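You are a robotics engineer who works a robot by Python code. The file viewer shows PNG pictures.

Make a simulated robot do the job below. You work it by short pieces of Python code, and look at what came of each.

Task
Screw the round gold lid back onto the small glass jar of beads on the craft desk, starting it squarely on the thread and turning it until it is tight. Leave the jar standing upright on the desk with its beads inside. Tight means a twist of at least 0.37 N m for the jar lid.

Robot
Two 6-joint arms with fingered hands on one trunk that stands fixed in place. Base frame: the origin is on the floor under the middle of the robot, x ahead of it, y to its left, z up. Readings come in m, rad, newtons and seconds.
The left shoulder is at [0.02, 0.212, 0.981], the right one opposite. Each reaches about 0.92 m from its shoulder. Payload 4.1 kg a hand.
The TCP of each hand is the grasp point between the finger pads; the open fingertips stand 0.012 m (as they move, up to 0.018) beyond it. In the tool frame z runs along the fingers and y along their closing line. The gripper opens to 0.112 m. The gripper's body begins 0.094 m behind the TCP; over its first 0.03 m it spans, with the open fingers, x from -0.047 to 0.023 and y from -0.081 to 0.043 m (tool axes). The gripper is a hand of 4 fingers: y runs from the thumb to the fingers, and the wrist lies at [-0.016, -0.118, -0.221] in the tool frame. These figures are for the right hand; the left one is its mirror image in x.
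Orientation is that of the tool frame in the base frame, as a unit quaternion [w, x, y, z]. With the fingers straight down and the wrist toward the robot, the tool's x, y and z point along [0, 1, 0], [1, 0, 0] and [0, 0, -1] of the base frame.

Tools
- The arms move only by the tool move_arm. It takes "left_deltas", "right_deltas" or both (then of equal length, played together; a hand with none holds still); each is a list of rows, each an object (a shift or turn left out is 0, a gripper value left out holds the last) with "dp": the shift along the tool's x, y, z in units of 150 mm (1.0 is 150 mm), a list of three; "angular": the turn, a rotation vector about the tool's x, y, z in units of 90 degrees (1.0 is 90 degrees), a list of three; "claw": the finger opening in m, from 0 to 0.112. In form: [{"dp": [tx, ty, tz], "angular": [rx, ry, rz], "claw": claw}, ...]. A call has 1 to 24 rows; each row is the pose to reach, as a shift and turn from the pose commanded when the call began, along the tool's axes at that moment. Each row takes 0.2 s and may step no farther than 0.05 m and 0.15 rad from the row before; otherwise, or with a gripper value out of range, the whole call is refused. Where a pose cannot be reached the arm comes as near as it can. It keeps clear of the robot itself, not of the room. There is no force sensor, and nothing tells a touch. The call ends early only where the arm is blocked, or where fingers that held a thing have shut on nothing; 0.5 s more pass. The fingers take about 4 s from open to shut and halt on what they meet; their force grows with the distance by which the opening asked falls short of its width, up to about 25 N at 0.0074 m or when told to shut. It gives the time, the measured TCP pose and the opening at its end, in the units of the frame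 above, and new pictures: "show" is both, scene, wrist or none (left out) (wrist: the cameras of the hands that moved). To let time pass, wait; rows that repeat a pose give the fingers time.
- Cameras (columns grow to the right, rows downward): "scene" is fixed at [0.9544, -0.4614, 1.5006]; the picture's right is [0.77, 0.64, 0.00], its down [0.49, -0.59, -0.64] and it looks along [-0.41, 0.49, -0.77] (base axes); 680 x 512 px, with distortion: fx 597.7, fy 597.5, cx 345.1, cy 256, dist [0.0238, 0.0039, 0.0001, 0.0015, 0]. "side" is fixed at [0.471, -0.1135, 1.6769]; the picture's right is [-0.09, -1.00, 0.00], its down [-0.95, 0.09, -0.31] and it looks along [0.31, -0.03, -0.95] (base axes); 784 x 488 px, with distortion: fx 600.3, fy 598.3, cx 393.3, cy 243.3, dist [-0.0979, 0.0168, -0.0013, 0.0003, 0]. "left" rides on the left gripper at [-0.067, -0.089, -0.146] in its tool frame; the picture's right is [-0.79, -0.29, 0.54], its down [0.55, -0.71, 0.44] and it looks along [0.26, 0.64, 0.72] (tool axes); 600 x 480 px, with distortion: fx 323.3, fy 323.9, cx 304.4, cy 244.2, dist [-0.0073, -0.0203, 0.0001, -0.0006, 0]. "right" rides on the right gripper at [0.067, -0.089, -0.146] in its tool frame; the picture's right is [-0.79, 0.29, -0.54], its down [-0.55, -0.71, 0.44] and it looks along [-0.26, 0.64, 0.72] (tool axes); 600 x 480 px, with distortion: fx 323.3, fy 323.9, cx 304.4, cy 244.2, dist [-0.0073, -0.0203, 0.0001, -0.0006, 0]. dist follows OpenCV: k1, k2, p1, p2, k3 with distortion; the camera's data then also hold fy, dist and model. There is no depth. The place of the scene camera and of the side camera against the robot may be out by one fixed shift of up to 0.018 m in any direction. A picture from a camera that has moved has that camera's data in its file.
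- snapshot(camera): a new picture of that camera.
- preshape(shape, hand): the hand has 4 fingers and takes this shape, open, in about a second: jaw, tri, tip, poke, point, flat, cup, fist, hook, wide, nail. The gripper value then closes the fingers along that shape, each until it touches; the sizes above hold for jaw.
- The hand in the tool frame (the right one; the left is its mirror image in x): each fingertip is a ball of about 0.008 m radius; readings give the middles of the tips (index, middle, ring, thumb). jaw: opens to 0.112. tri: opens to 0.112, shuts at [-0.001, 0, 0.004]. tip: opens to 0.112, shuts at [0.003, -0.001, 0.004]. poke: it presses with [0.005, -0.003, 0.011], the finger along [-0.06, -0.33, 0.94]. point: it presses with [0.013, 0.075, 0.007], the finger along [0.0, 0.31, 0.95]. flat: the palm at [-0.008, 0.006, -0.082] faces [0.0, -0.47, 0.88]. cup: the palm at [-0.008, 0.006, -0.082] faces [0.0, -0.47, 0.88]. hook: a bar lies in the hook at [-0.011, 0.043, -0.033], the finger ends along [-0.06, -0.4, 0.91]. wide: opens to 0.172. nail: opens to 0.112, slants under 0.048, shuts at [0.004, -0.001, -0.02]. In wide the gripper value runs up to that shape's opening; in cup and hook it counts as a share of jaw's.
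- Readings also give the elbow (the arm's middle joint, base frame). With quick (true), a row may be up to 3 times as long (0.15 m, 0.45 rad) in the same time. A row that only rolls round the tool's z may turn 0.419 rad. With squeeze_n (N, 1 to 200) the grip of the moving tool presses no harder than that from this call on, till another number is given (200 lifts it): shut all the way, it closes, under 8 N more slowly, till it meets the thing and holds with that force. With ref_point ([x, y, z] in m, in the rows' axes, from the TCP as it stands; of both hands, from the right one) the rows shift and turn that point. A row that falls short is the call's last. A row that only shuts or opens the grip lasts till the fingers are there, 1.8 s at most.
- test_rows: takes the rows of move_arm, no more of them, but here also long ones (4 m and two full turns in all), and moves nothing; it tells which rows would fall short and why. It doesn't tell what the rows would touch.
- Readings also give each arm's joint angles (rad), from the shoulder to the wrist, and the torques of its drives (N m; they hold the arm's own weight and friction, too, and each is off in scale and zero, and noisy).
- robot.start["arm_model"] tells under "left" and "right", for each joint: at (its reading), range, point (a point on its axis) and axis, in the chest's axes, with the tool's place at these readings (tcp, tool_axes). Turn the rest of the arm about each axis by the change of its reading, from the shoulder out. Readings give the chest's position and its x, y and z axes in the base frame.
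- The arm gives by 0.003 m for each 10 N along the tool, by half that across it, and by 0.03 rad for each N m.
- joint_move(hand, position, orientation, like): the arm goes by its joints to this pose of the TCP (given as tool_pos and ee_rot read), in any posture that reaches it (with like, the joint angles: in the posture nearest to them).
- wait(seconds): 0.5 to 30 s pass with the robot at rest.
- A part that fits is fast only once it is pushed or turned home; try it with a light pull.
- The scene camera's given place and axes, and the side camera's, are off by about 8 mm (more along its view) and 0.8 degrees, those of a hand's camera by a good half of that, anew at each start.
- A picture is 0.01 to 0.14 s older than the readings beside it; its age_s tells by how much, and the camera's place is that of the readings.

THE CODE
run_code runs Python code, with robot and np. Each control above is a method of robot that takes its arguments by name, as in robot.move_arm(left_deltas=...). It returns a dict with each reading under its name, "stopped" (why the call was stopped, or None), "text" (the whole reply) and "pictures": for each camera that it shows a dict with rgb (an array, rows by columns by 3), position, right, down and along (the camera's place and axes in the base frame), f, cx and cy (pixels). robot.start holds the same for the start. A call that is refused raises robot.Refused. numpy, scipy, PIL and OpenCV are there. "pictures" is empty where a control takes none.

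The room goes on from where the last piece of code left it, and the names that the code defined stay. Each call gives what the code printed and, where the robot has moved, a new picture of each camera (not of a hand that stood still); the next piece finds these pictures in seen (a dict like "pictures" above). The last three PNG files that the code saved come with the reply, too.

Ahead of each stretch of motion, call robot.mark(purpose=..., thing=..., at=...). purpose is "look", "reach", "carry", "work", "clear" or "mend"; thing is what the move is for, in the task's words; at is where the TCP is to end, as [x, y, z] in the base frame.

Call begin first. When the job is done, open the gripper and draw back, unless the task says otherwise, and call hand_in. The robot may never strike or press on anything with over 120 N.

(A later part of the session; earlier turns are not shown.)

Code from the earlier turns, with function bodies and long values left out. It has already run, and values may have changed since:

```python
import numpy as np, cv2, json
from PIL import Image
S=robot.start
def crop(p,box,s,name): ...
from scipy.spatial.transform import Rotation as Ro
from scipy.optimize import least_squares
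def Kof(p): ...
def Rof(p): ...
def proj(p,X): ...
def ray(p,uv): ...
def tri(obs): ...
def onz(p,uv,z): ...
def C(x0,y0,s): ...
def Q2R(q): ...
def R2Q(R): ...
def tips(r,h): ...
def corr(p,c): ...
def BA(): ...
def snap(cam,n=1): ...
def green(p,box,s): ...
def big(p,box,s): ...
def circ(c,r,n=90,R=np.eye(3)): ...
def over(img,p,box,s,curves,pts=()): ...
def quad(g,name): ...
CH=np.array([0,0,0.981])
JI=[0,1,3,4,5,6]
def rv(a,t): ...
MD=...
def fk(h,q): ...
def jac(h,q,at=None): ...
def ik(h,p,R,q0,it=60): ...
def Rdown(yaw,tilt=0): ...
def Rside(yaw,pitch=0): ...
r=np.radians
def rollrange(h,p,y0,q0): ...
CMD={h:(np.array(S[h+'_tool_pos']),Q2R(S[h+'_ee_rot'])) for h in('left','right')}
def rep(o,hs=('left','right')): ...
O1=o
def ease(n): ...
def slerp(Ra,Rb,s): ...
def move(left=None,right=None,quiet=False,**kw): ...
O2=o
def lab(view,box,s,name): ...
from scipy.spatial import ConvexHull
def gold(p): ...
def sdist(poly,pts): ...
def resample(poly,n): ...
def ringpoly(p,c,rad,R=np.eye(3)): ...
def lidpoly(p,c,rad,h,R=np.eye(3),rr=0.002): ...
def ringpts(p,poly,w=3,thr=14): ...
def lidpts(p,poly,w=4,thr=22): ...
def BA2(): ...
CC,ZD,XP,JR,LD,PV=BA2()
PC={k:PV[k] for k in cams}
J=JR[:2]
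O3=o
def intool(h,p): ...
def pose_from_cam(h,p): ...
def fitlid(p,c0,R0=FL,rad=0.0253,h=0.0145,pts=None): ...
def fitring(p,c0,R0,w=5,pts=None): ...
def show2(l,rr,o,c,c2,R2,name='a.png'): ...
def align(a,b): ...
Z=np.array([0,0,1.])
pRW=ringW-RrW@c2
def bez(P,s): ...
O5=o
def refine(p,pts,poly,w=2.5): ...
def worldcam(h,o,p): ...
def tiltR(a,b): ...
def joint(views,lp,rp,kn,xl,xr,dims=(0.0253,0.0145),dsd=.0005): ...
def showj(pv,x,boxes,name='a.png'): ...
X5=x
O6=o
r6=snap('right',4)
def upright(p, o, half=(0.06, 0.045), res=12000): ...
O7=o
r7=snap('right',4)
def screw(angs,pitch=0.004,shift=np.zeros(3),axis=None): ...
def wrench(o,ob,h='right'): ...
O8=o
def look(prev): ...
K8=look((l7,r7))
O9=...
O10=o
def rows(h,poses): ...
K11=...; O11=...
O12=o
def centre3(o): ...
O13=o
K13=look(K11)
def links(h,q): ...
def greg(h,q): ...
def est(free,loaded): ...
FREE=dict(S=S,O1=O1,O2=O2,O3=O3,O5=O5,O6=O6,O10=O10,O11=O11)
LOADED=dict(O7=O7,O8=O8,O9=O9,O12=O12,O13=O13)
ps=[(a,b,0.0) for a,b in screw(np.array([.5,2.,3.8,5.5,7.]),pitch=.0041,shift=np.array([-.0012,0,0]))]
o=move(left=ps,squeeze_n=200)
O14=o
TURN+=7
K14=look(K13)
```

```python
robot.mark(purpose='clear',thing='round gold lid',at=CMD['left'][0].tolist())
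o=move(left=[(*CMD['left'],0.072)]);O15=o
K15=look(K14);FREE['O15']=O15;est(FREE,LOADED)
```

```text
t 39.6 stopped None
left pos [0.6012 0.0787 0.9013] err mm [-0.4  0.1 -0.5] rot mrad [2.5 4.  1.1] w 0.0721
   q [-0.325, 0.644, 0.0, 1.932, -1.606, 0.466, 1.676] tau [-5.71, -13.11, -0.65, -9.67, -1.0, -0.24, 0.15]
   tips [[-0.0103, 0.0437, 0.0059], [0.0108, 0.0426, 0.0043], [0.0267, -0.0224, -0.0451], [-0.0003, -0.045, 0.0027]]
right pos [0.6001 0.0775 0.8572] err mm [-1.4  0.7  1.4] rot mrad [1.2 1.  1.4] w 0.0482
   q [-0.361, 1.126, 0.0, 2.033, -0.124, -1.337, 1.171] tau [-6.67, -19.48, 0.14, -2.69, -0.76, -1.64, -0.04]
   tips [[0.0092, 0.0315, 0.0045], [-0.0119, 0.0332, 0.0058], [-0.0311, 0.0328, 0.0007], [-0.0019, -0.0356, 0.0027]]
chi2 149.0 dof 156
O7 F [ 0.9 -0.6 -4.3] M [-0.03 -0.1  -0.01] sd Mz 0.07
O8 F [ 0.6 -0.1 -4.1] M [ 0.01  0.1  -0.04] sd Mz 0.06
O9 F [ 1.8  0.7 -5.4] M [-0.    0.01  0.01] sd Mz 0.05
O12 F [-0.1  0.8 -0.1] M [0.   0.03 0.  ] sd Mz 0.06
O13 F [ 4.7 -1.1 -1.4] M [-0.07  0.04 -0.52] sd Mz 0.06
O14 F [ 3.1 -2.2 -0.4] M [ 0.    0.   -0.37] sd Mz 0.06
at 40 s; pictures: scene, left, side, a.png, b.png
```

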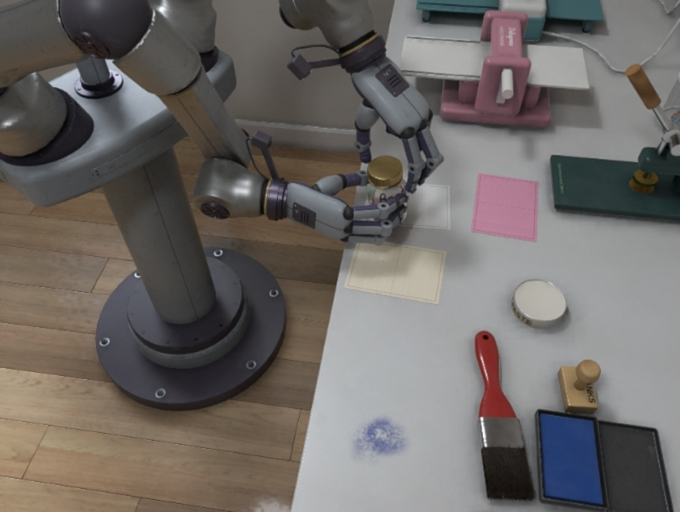

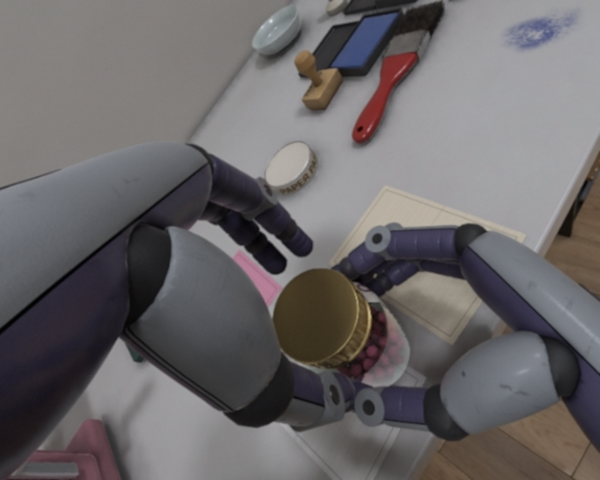

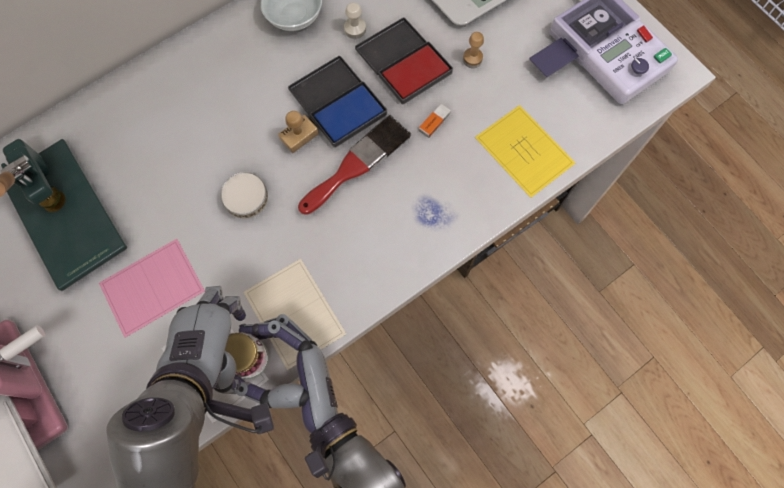

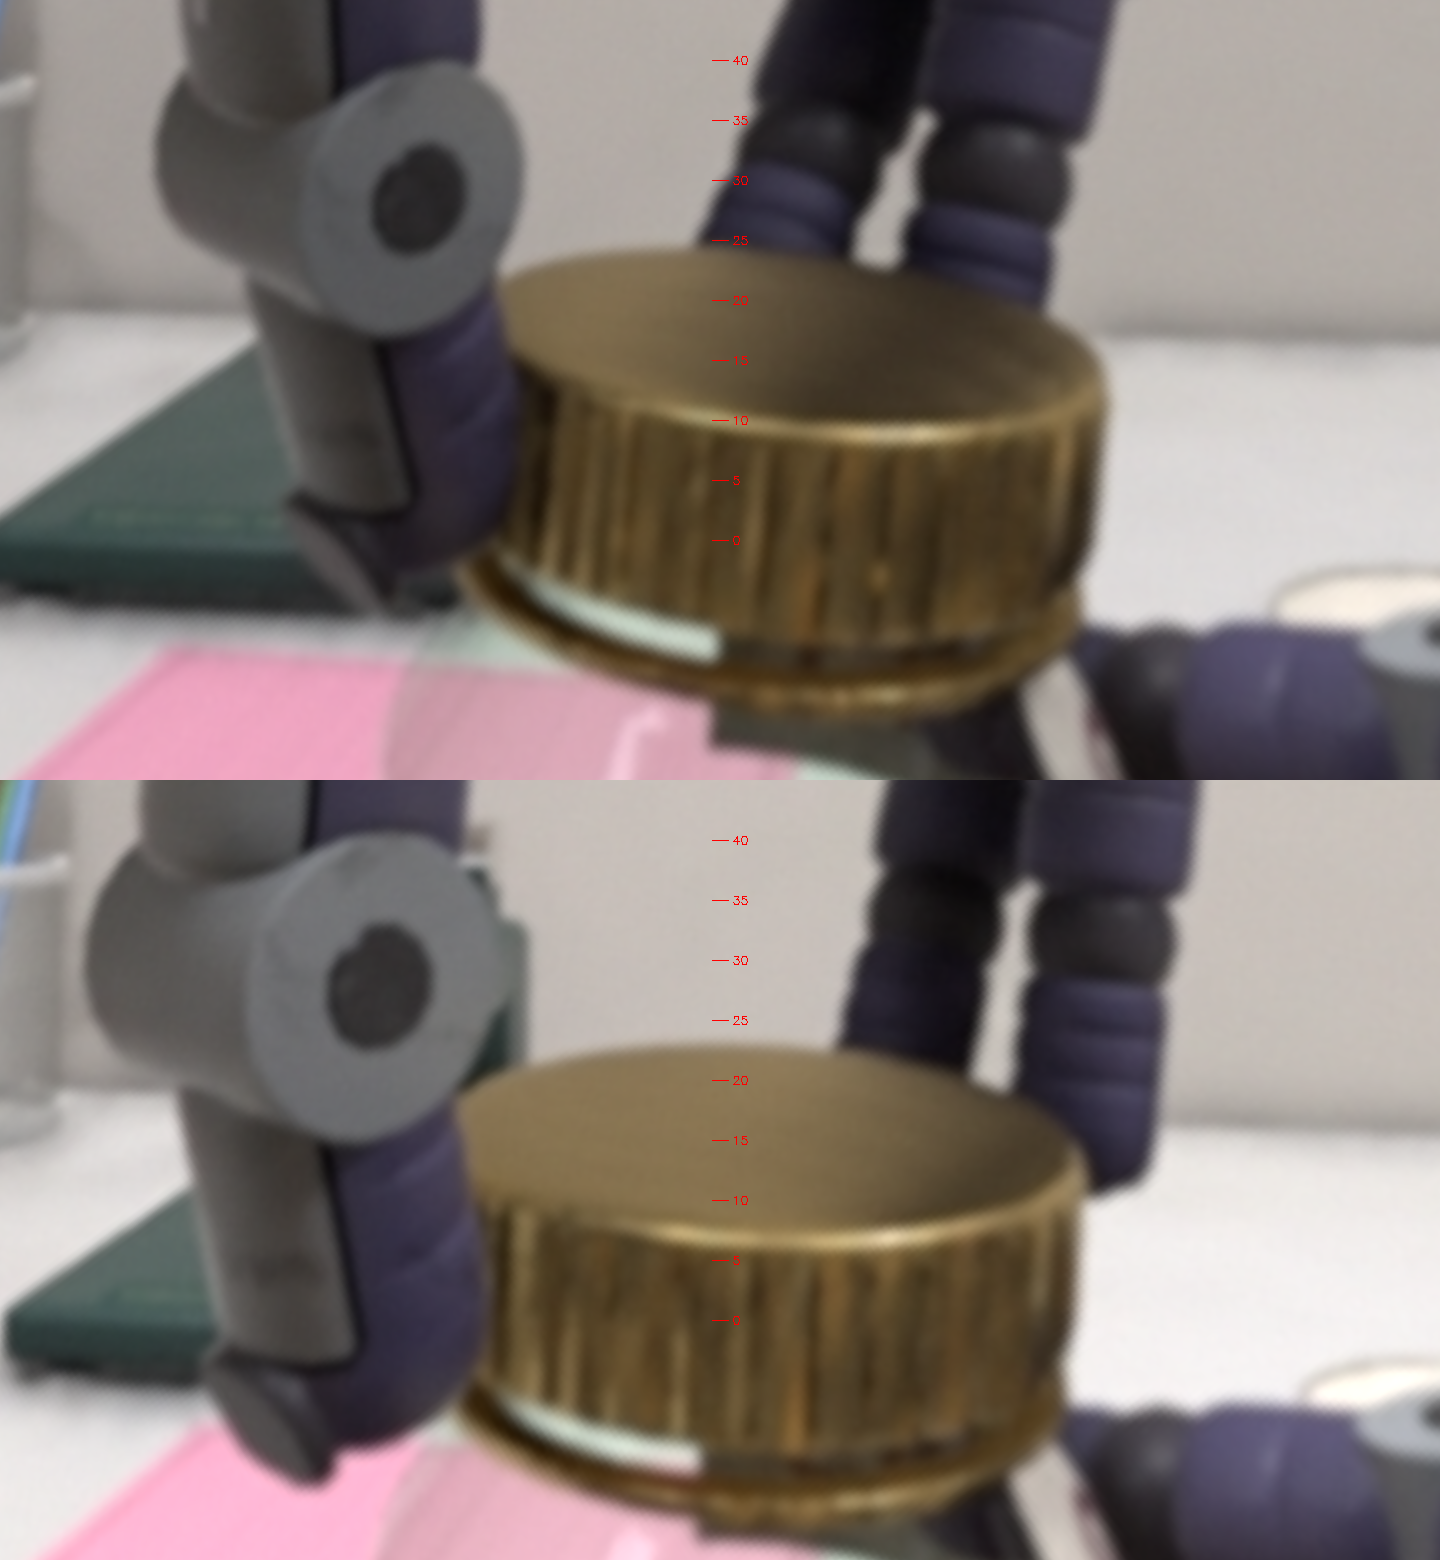

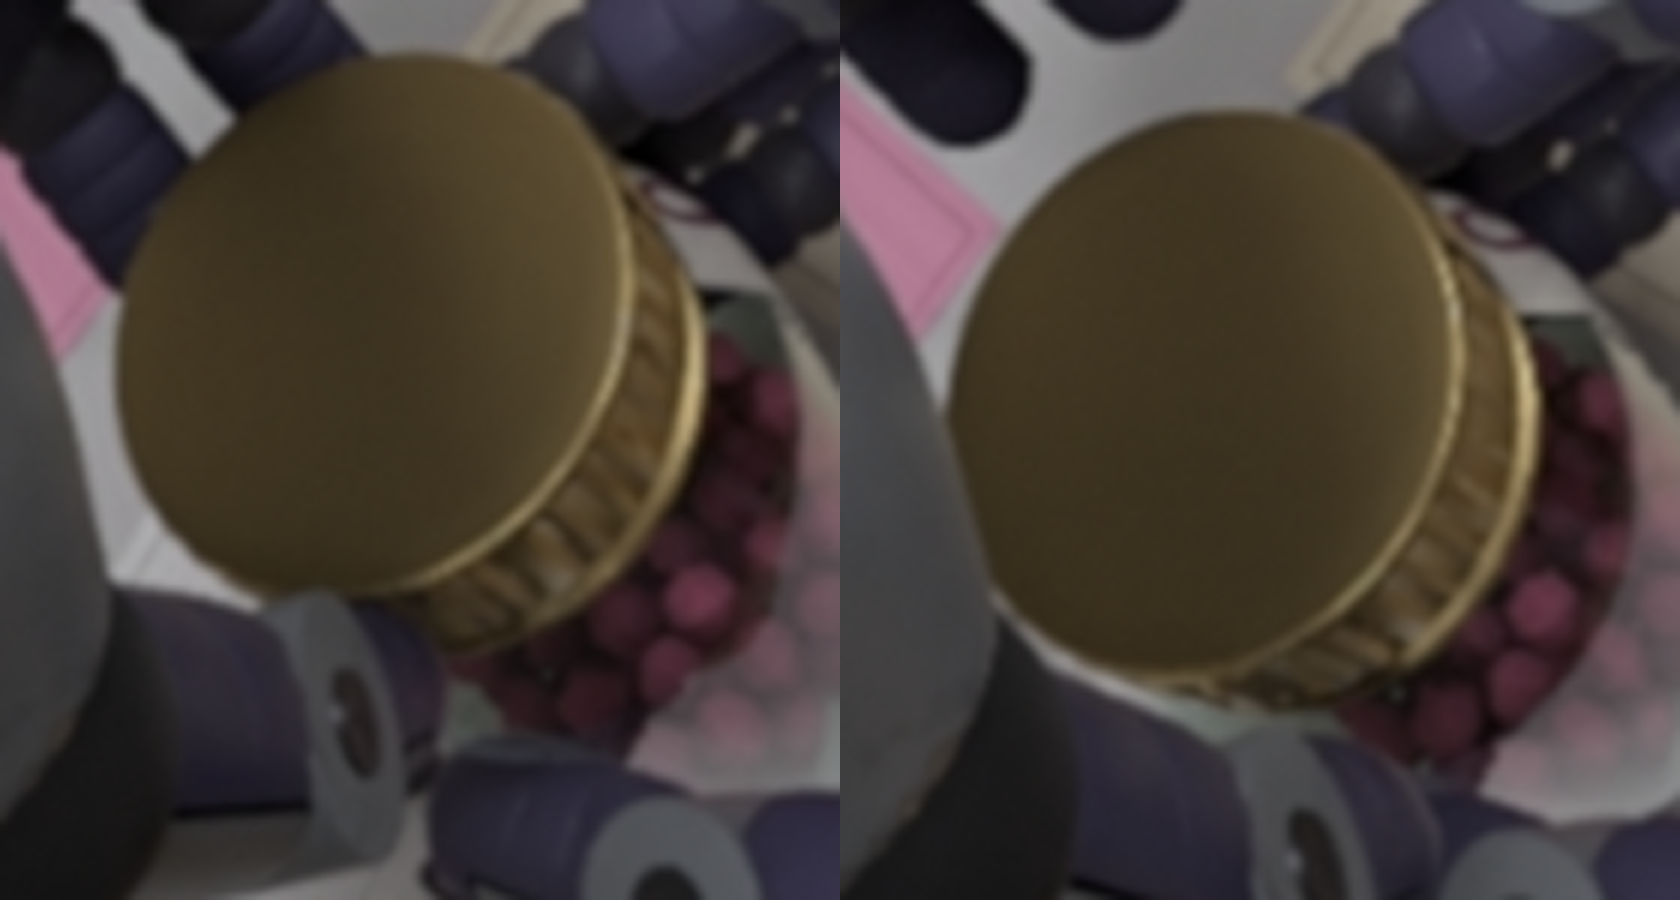

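```python
def campose_diff(h,pa,pb,oa,mask):
    ga,gb=[cv2.cvtColor(np.clip(p['rgb']*128/np.mean(p['rgb'][mask>0]),0,255).astype(np.uint8),cv2.COLOR_RGB2GRAY) for p in(pa,pb)]
    f=cv2.goodFeaturesToTrack(ga,150,.02,6,mask=mask);g,st,er=cv2.calcOpticalFlowPyrLK(ga,gb,f,None,winSize=(13,13),maxLevel=2)
    ok=(st.ravel()>0)&(er.ravel()<6);f=f[ok,0].astype(float);g=g[ok,0].astype(float)
    v,P,R=worldcam(h,oa,pa);X=[];G=[]
    for u,w in zip(f,g):
        d=ray(v,u)
        if d[2]<-.1:X.append(onz(v,u,ZD+.008));G.append(w)
    X=np.array(X);G=np.array(G)
    def res(x):
        Xm=(X-P-x[:3])@Ro.from_rotvec(x[3:]).as_matrix()+P
        return np.r_[(proj(v,Xm)-G).ravel()/.2,x[:3]/.002]
    s=least_squares(res,np.zeros(6),loss='cauchy',x_scale=1e-3);print(h,len(X),'shift mm',(s.x[:3]*1e3).round(2),'rot mrad',(s.x[3:]*1e3).round(1),'med',np.median(np.abs(s.fun)).round(2))
mR=np.zeros((480,600),np.uint8);mR[0:140,330:600]=1;mR[320:480,0:250]=1;mR[425:480,250:450]=1
campose_diff('right',K15[1],K13[1],O15,mR);campose_diff('right',K15[1],K14[1],O15,mR);campose_diff('right',r6,r7,O6,mR);campose_diff('right',r6,K8[1],O6,mR)
mL=np.zeros((480,600),np.uint8);mL[0:195,275:600]=1;mL[0:140,230:600]=1
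campose_diff('left',K15[0],K14[0],O15,mL)
s15=snap('scene',2);d15=snap('side',2)
Image.fromarray(np.hstack([big(K15[1],(190,200,370,380),6),big(K15[0],(260,250,420,400),6)[:0].reshape(1080,0,3)])).save('a.png')
Image.fromarray(big(K15[0],(260,250,420,400),7)).save('b.png')
Image.fromarray(np.hstack([big(s15,(350,140,430,240),10),big(d15,(205,310,305,410),10)])).save('c.png')
```

```text
right 97 shift mm [ 1.38 -1.87 -0.73] rot mrad [  1.7   5.5 -19.5] med 0.96
right 98 shift mm [ 1.09 -1.96 -0.02] rot mrad [  3.2   5.  -16.1] med 1.01
right 115 shift mm [-0.06  0.26 -1.32] rot mrad [-2.4  3.9 -0.8] med 0.66
right 106 shift mm [ 0.09  0.25 -0.58] rot mrad [-0.   2.2 -1.5] med 0.59
left 103 shift mm [-0.82  0.99 -0.24] rot mrad [ 1.6 -0.4 11.9] med 0.41
at 40 s; pictures: a.png, b.png, c.png
```

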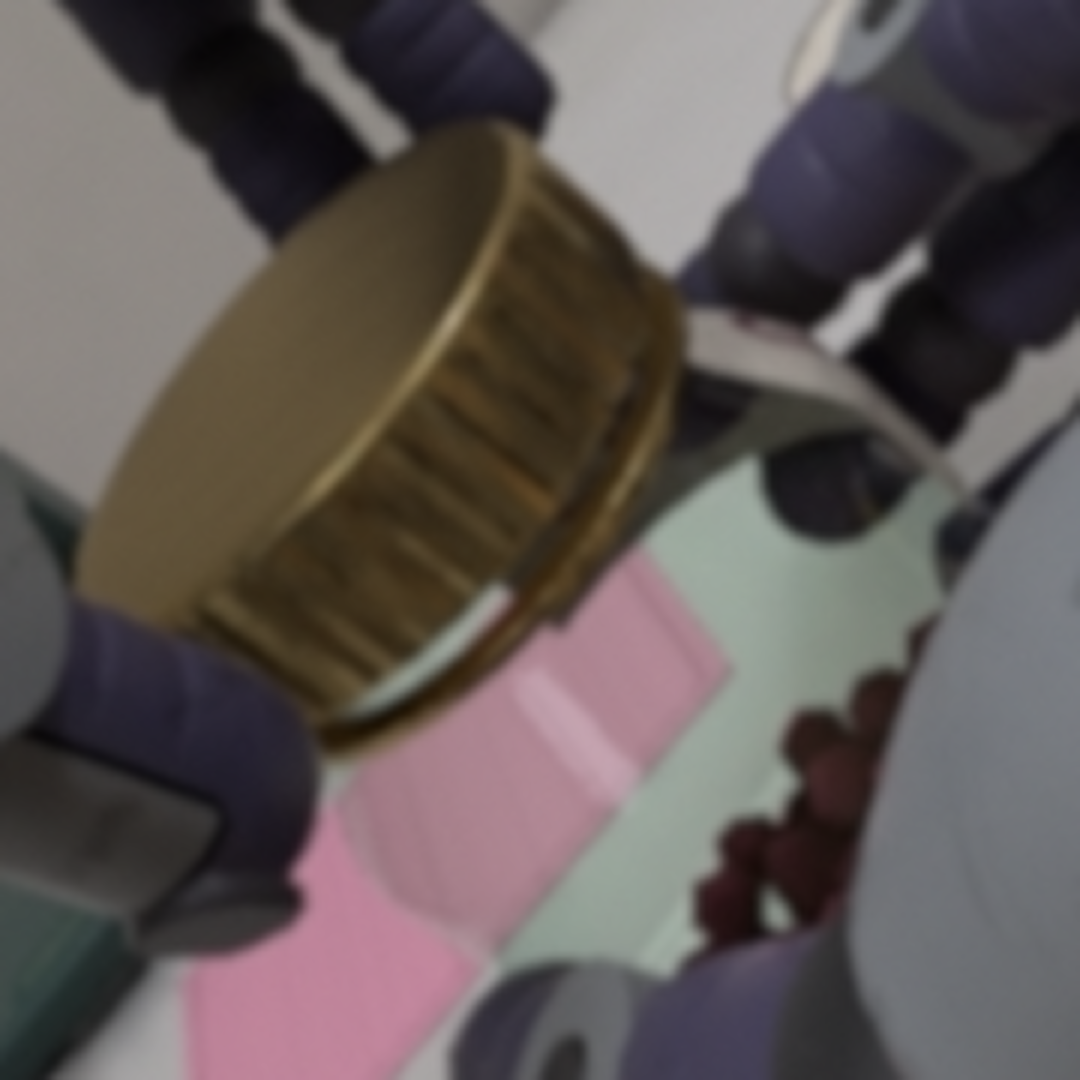

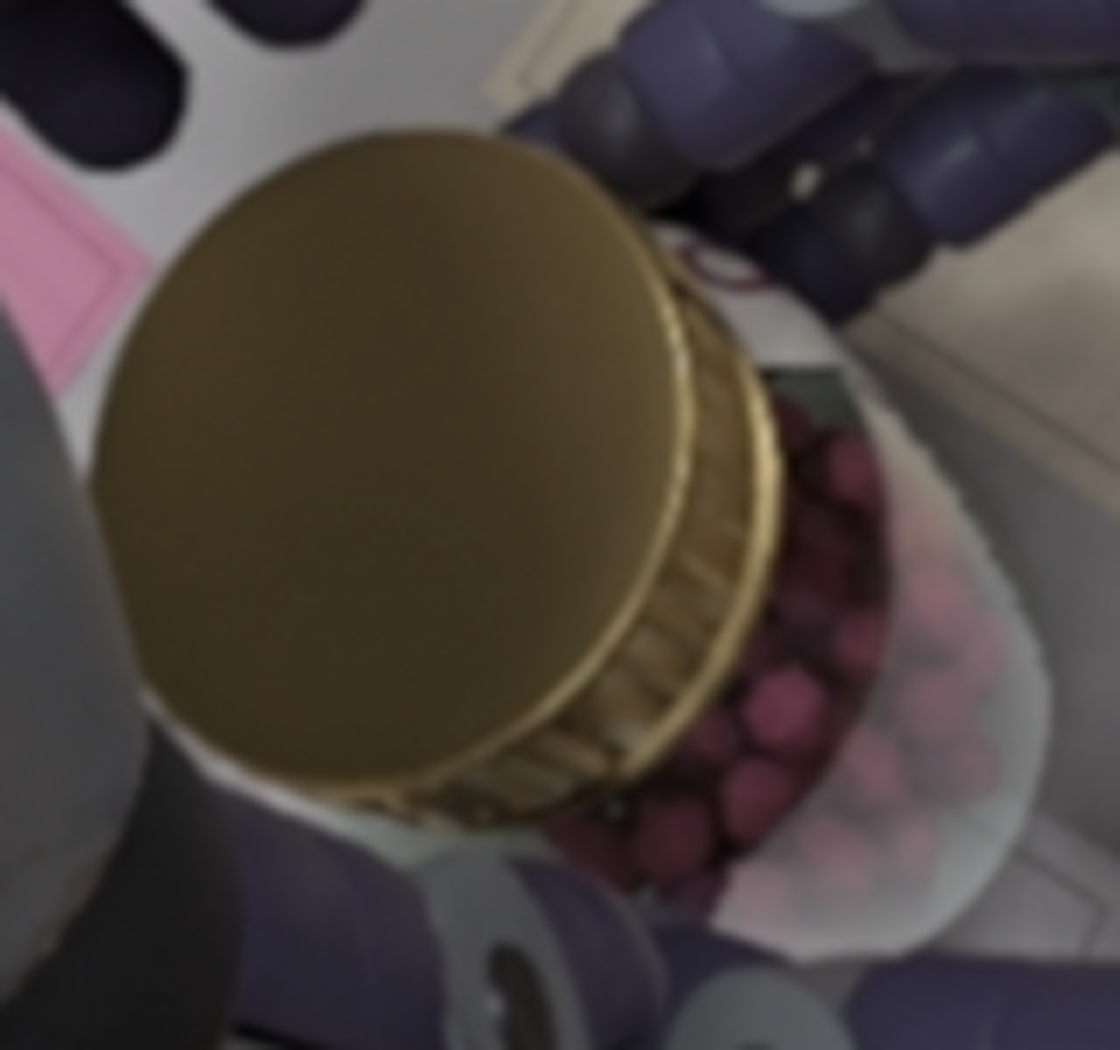

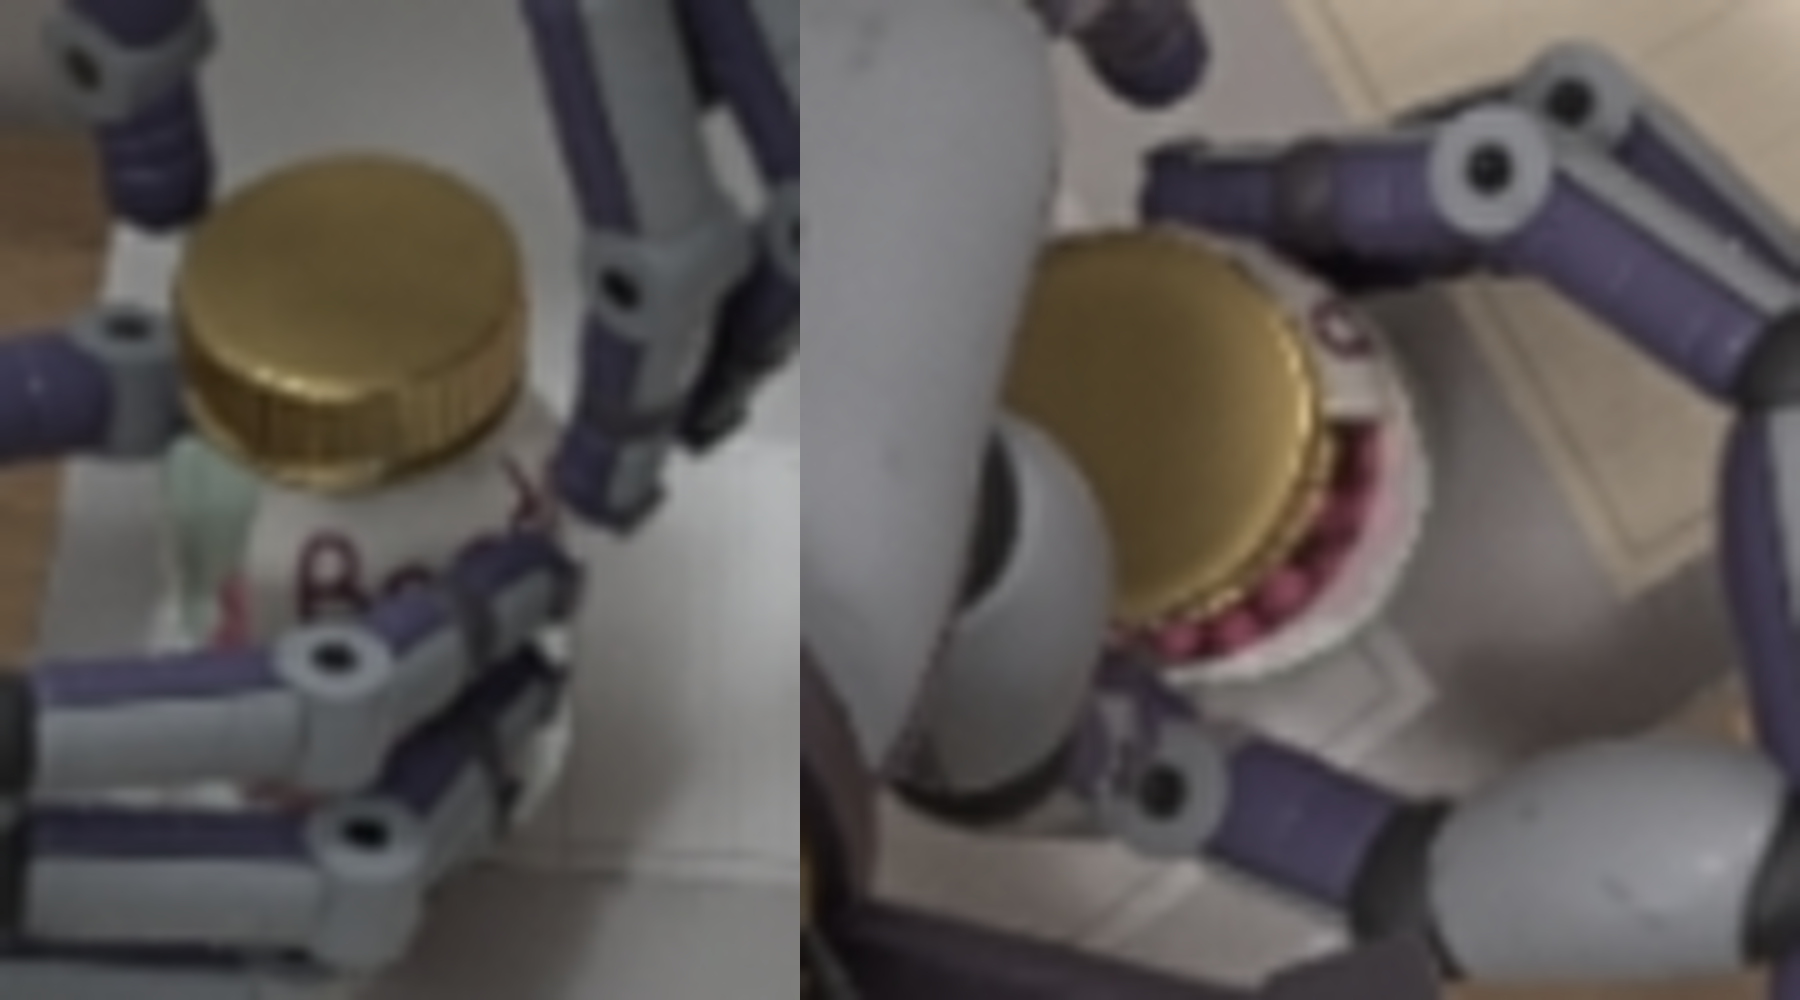

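```python
vl,PL,RL=worldcam('left',O15,K15[0]);vr,PR,RR=worldcam('right',O15,K15[1])
views={'left':vl,'right':vr,'scene':{**PC['scene'],'rgb':s15['rgb']},'side':{**PC['side'],'rgb':d15['rgb']}}
F={'right':C(190,200,6),'left':C(260,250,7),'scene':C(350,140,10),'side':C(125,310,10)}
obs={'right':{'lid':[(78,560),(110,480),(160,385),(220,305),(265,258),(390,152),(420,137),(480,119),(550,162),(580,195),(625,250)],'ring':[(685,320),(650,500),(530,635),(460,697),(400,738),(345,757)]},
'left':{'lid':[(92,470),(105,390),(150,290),(220,205),(310,150),(420,127),(480,130),(570,160),(630,212),(160,705),(200,745),(290,795)],'ring':[(765,400),(783,480),(772,570),(740,655),(690,730),(620,785),(480,828)],'body':[(960,500),(1000,590),(1050,690),(1040,790),(990,885),(920,947)]},
'scene':{'lid':[(176,290),(220,198),(260,172),(350,150),(440,170),(500,220),(525,290),(526,350),(178,350)],'ring':[(200,430),(260,478),(330,492),(410,480),(480,440)]},
'side':{'lid':[(1070,238),(1130,228),(1200,245),(1260,285),(1305,350)]}}
obs={k:{n:np.array([F[k](*u) for u in v]) for n,v in d.items()} for k,d in obs.items()}
def hull(p,X): uv=proj(p,X);return uv[ConvexHull(uv).vertices]
def parts(p,c,R,gap):
    z=R[:,2]
    return {'lid':lidpoly(p,c+z*gap,.0255,.0146,R),'ring':hull(p,np.vstack([circ(c,.0254,61,R)[:-1],circ(c-z*.001,.0248,61,R)[:-1]])),'body':hull(p,np.vstack([circ(c-z*.014,.030,61,R)[:-1],circ(c-z*.0776,.030,61,R)[:-1]]))}
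def fitjar(views,obs,x0):
    ks=list(views)
    def res(x,vb=False):
        out=[];pv={}
        for i,k in enumerate(ks):
            d=x[6+6*i:12+6*i];pv[k]=corr(views[k],d);pp=parts(pv[k],x[:3],tiltR(*x[3:5]),x[5])
            for n,pts in obs[k].items():
                e=sdist(pp[n],pts);out+=list(e/.5)
                if vb:print(k,n,e.mean().round(2),e.std().round(2))
            sp,sr=(.0008,.003) if k in('left','right') else (.0005,.0005);out+=list(d[:3]/sp)+list(d[3:]/sr)
        return pv if vb else np.array(out)
    s=least_squares(res,np.r_[x0,np.zeros(6*len(ks))],x_scale=1e-3,loss='soft_l1',f_scale=1.5);pv=res(s.x,True)
    print('ring',s.x[:3],'axis',tiltR(*s.x[3:5])[:,2],'lean',np.degrees(np.linalg.norm(s.x[3:5])),'gap',s.x[5],'sd',np.sqrt(np.diag(np.linalg.pinv(s.jac.T@s.jac)))[:6]);return s.x[:6],pv
x,pv=fitjar(views,obs,np.r_[X5[5:8]+[0,-.004,0],.1,0,.0036])
obs2={k:{n:refine(pv[k],pts,parts(pv[k],x[:3],tiltR(*x[3:5]),x[5])[n],w=2) if n!='ring' else pts for n,pts in d.items()} for k,d in obs.items()}
x,pv=fitjar(views,obs2,x);X15=x;Rj=tiltR(*x[3:5])
cT=RR.T@(x[:3]-PR);aT=RR.T@Rj[:,2];print('in right tool',cT,aT,'base',x[:3]-.0816*Rj[:,2])
print('right err',(PR-CMD['right'][0])*1e3,Ro.from_matrix(RR@CMD['right'][1].T).as_rotvec()*1e3)
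xx=np.r_[x[:3]+Rj[:,2]*x[5],x[3:5],x[:3],x[3:5],.0255,.0146]
showj(pv,xx,{'right':((190,200,370,380),5),'left':((260,250,420,400),6)});showj(pv,xx,{'scene':((350,140,430,240),9),'side':((205,310,305,410),9)},'b.png')
```

```text
left lid 0.03 0.31
left ring -0.11 0.37
left body -0.41 1.21
right lid -0.19 0.55
right ring 0.25 0.9
scene lid -0.13 0.25
scene ring -0.11 0.26
side lid -0.08 0.17
ring [0.5956 0.0741 0.8847] axis [-0.0532 -0.0805  0.9953] lean 5.540679745239565 gap 0.005376742175641526 sd [0.0005 0.0005 0.0007 0.0045 0.0044 0.0003]
left lid -0.07 0.3
left ring -0.01 0.31
left body -0.14 0.75
right lid -0.09 0.42
right ring 0.22 0.89
scene lid 0.08 0.46
scene ring -0.13 0.22
side lid -0.02 0.59
ring [0.5958 0.074  0.8847] axis [-0.053  -0.0824  0.9952] lean 5.620664389374839 gap 0.005202675729275773 sd [0.0005 0.0006 0.0007 0.0045 0.0043 0.0003]
in right tool [ 0.0272 -0.0027 -0.0084] [ 0.9774  0.0051 -0.2112] base [0.6002 0.0807 0.8035]
right err [-0.6057  0.7124  1.0281] [1.3907 1.0544 0.1533]
at 40 s; pictures: a.png, b.png
```

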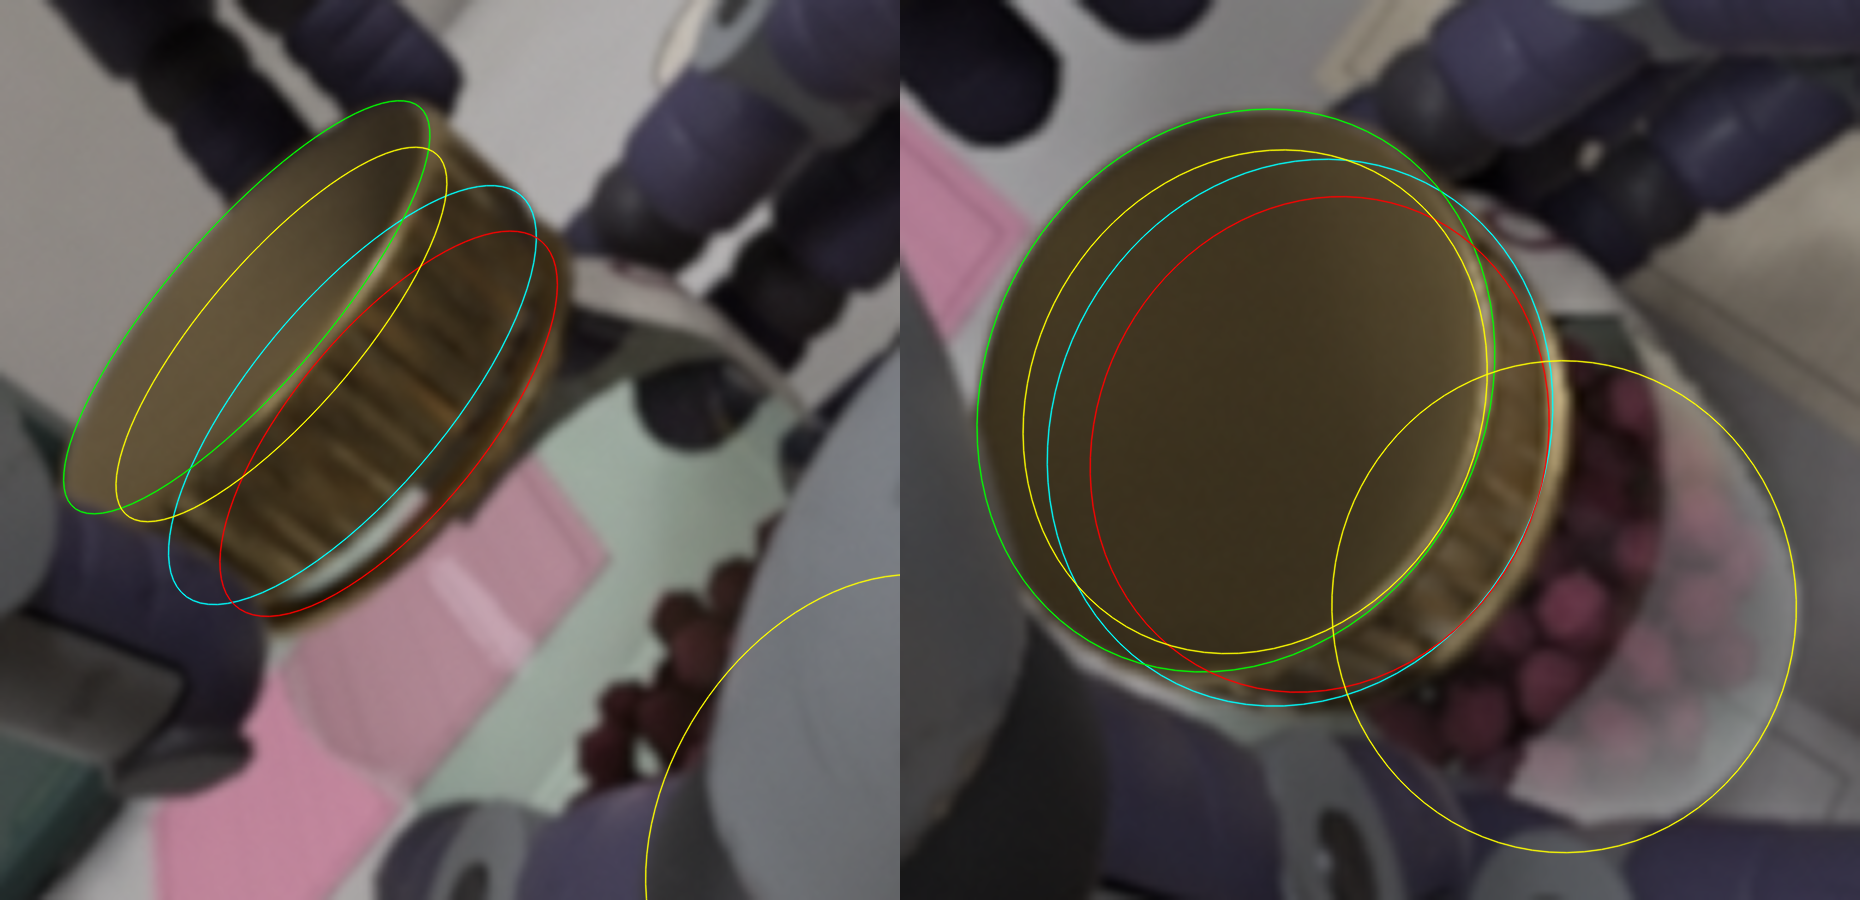

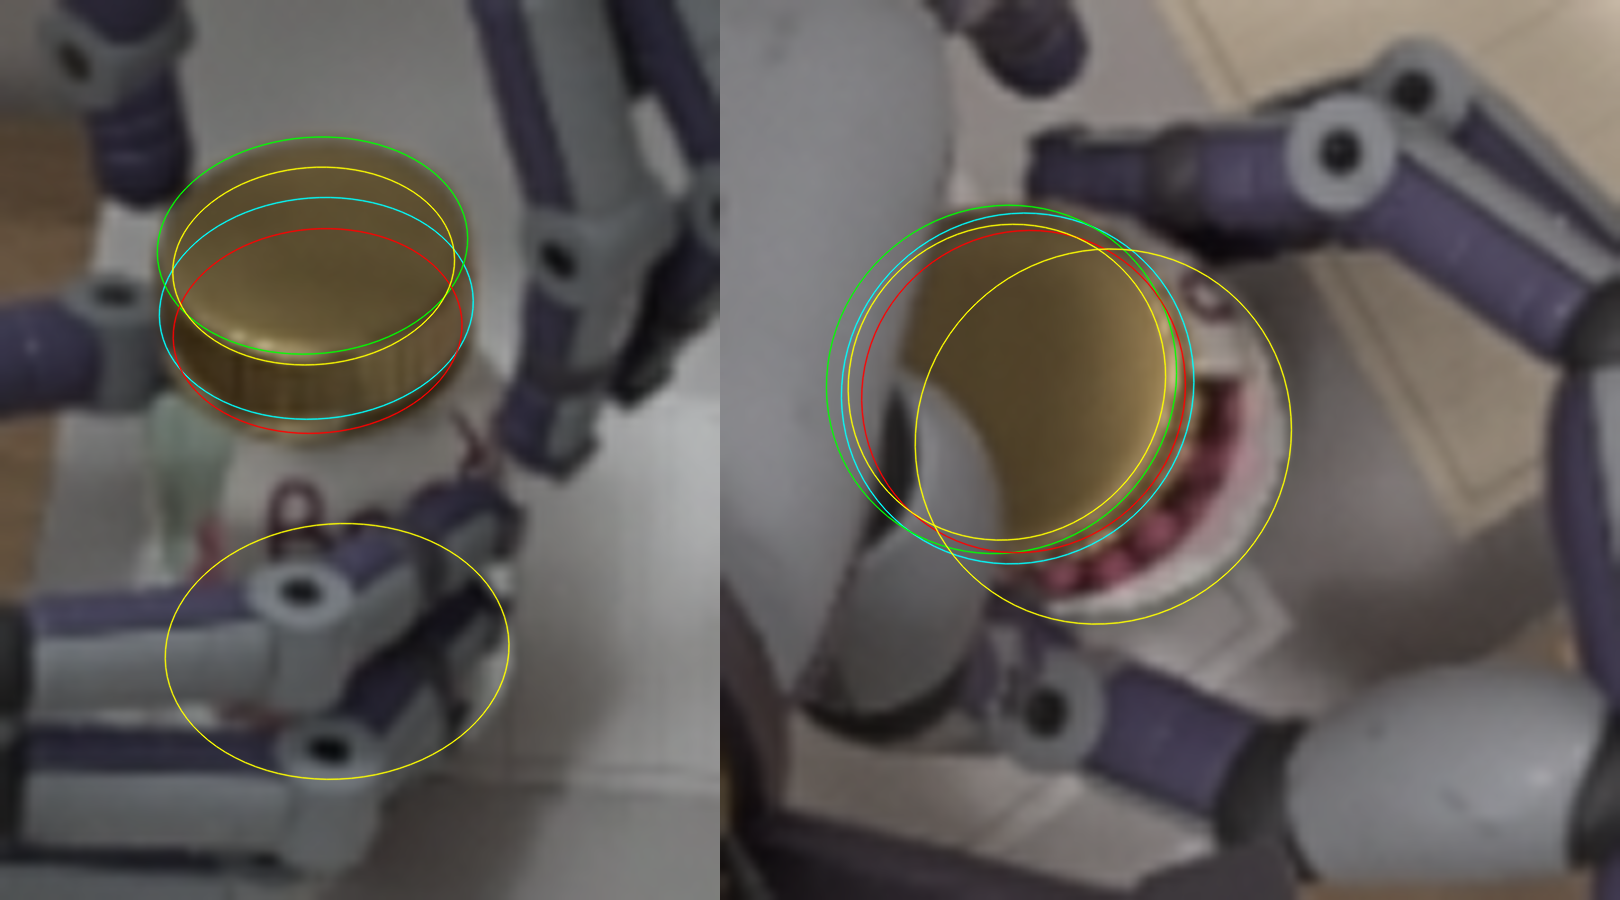

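```python
cT=np.array([.0276,-.0027,-.0084])
RrE=Rside(r(30),r(12));RrE=align(RrE@aT,Z)@RrE
pRE=np.r_[J,ZD+.0816-.0008]-RrE@cT
pl,Rl0=CMD['left'];pr,Rr0=CMD['right'];pLE=np.array([.53,.15,1.03])
N=19;EL=np.r_[ease(11),np.ones(N-11)];ER=np.r_[0,0,(lambda s:.15*s+.85*(3*s**2-2*s**3))(np.arange(1,N-1)/(N-2))]
psL=[(bez([pl,pl+[-.003,-.005,.09],pLE],s),slerp(Rl0,Rdown(0),s),0.072+.04*s) for s in EL]
psR=[(bez([pr,pr+[.09,-.11,.005],pRE+[0,0,.05],pRE],s),slerp(Rr0,RrE,1-(1-s)**1.5)) for s in ER]
for (a,Ra,_),(b,Rb) in zip(psL,psR):
    base=b+Rb@(cT-.0816*aT);ax=Rb@aT;print(a.round(3),'base',base.round(4),'low edge over desk',round(base[2]-.03*np.hypot(*ax[:2])-ZD,4),'tips over lid',round(a[2]-.015-(base[2]+.1035),3))
t=robot.test_rows(left_deltas=rows('left',psL),right_deltas=rows('right',psR))['text'];print(t)
if t.startswith('every row'):
    robot.mark(purpose='carry',thing='closed glass jar of beads, back onto the desk',at=pRE.tolist())
    o=move(left=psL,right=psR);O16=o
    r16=snap('right',3);s16=snap('scene',2);d16=snap('side',2);l16=snap('left',3)
    Image.fromarray(np.vstack([upright(K15[1],None),upright(r16,None)])).save('a.png')
    pv={'scene':{**PC['scene'],'rgb':s16['rgb']},'side':{**PC['side'],'rgb':d16['rgb']},'left':worldcam('left',o,l16)[0]}
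    u=proj(pv['left'],[*J,ZD+.05])[0].astype(int);bL=(max(0,u[0]-55),max(0,u[1]-55),max(0,u[0]-55)+110,max(0,u[1]-55)+110)
    xx=np.r_[J,JR[2]+.0045,0,0,JR[:3],0,0,.0255,.0146]
    showj(pv,xx,{'scene':((350,395,450,505),6),'side':((390,135,490,245),6),'left':(bL,6)},'b.png')
```

```text
[0.601 0.078 0.912] base [0.6008 0.08   0.8029] low edge over desk 0.019 tips over lid -0.01
[0.6   0.079 0.925] base [0.6008 0.08   0.8029] low edge over desk 0.019 tips over lid 0.004
[0.597 0.081 0.94 ] base [0.6055 0.0741 0.8032] low edge over desk 0.0193 tips over lid 0.018
[0.592 0.084 0.956] base [0.6146 0.0626 0.8038] low edge over desk 0.0201 tips over lid 0.034
[0.586 0.09  0.971] base [0.628  0.0456 0.8048] low edge over desk 0.0212 tips over lid 0.048
[0.578 0.098 0.986] base [0.6455 0.0235 0.8061] low edge over desk 0.0228 tips over lid 0.061
[0.568 0.108 0.999] base [ 0.6664 -0.0032  0.8078] low edge over desk 0.0248 tips over lid 0.073
[0.558 0.119 1.01 ] base [ 0.69   -0.0335  0.8095] low edge over desk 0.0268 tips over lid 0.082
[0.547 0.131 1.019] base [ 0.7152 -0.0658  0.8111] low edge over desk 0.0286 tips over lid 0.089
[0.538 0.142 1.025] base [ 0.7406 -0.0986  0.812 ] low edge over desk 0.0298 tips over lid 0.095
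[0.53 0.15 1.03] base [ 0.7648 -0.1299  0.812 ] low edge over desk 0.0301 tips over lid 0.1
[0.53 0.15 1.03] base [ 0.7865 -0.1581  0.8107] low edge over desk 0.029 tips over lid 0.101
[0.53 0.15 1.03] base [ 0.8047 -0.1818  0.8079] low edge over desk 0.0264 tips over lid 0.104
[0.53 0.15 1.03] base [ 0.8186 -0.2     0.8037] low edge over desk 0.0224 tips over lid 0.108
[0.53 0.15 1.03] base [ 0.8283 -0.2127  0.7985] low edge over desk 0.0173 tips over lid 0.113
[0.53 0.15 1.03] base [ 0.8342 -0.2204  0.7927] low edge over desk 0.0116 tips over lid 0.119
[0.53 0.15 1.03] base [ 0.837  -0.2242  0.7872] low edge over desk 0.0062 tips over lid 0.124
[0.53 0.15 1.03] base [ 0.838  -0.2254  0.7827] low edge over desk 0.0017 tips over lid 0.129
[0.53 0.15 1.03] base [ 0.8381 -0.2256  0.7802] low edge over desk -0.0008 tips over lid 0.131
every row is in reach
left fingertips at the last pose, as now bent (base frame): [[0.573, 0.14, 1.024], [0.572, 0.161, 1.025], [0.507, 0.177, 1.075], [0.484, 0.15, 1.026]]
right fingertips at the last pose, as now bent (base frame): [[0.862, -0.251, 0.841], [0.86, -0.254, 0.821], [0.852, -0.259, 0.803], [0.826, -0.194, 0.83]]
t 43.9 stopped None
left pos [0.5304 0.1496 1.0298] err mm [ 0.4 -0.4 -0.2] rot mrad [1.4 1.4 1.4] w 0.1065
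   q [-0.412, 0.283, 0.0, 1.976, -1.023, 0.614, 1.08] tau [-4.16, -8.92, -0.51, -11.01, -1.6, -0.73, 0.16]
   tips [[-0.0115, 0.0631, 0.0045], [0.0107, 0.0637, 0.0038], [0.0267, -0.0224, -0.0451], [0.0006, -0.0636, 0.0022]]
right pos [ 0.8419 -0.2262  0.834 ] err mm [0.3 0.7 0.9] rot mrad [ 2.9 -3.9 -1.1] w 0.0481
   q [0.002, 1.237, 0.0, 1.14, 0.271, -0.714, 0.904] tau [-8.74, -23.25, 0.2, -6.06, -1.27, -1.34, -0.06]
   tips [[0.0092, 0.0315, 0.0045], [-0.0113, 0.0316, 0.0041], [-0.0311, 0.032, 0.0001], [0.0003, -0.0369, 0.0033]]
at 44 s; pictures: scene, right, left, side, a.png, b.png
```

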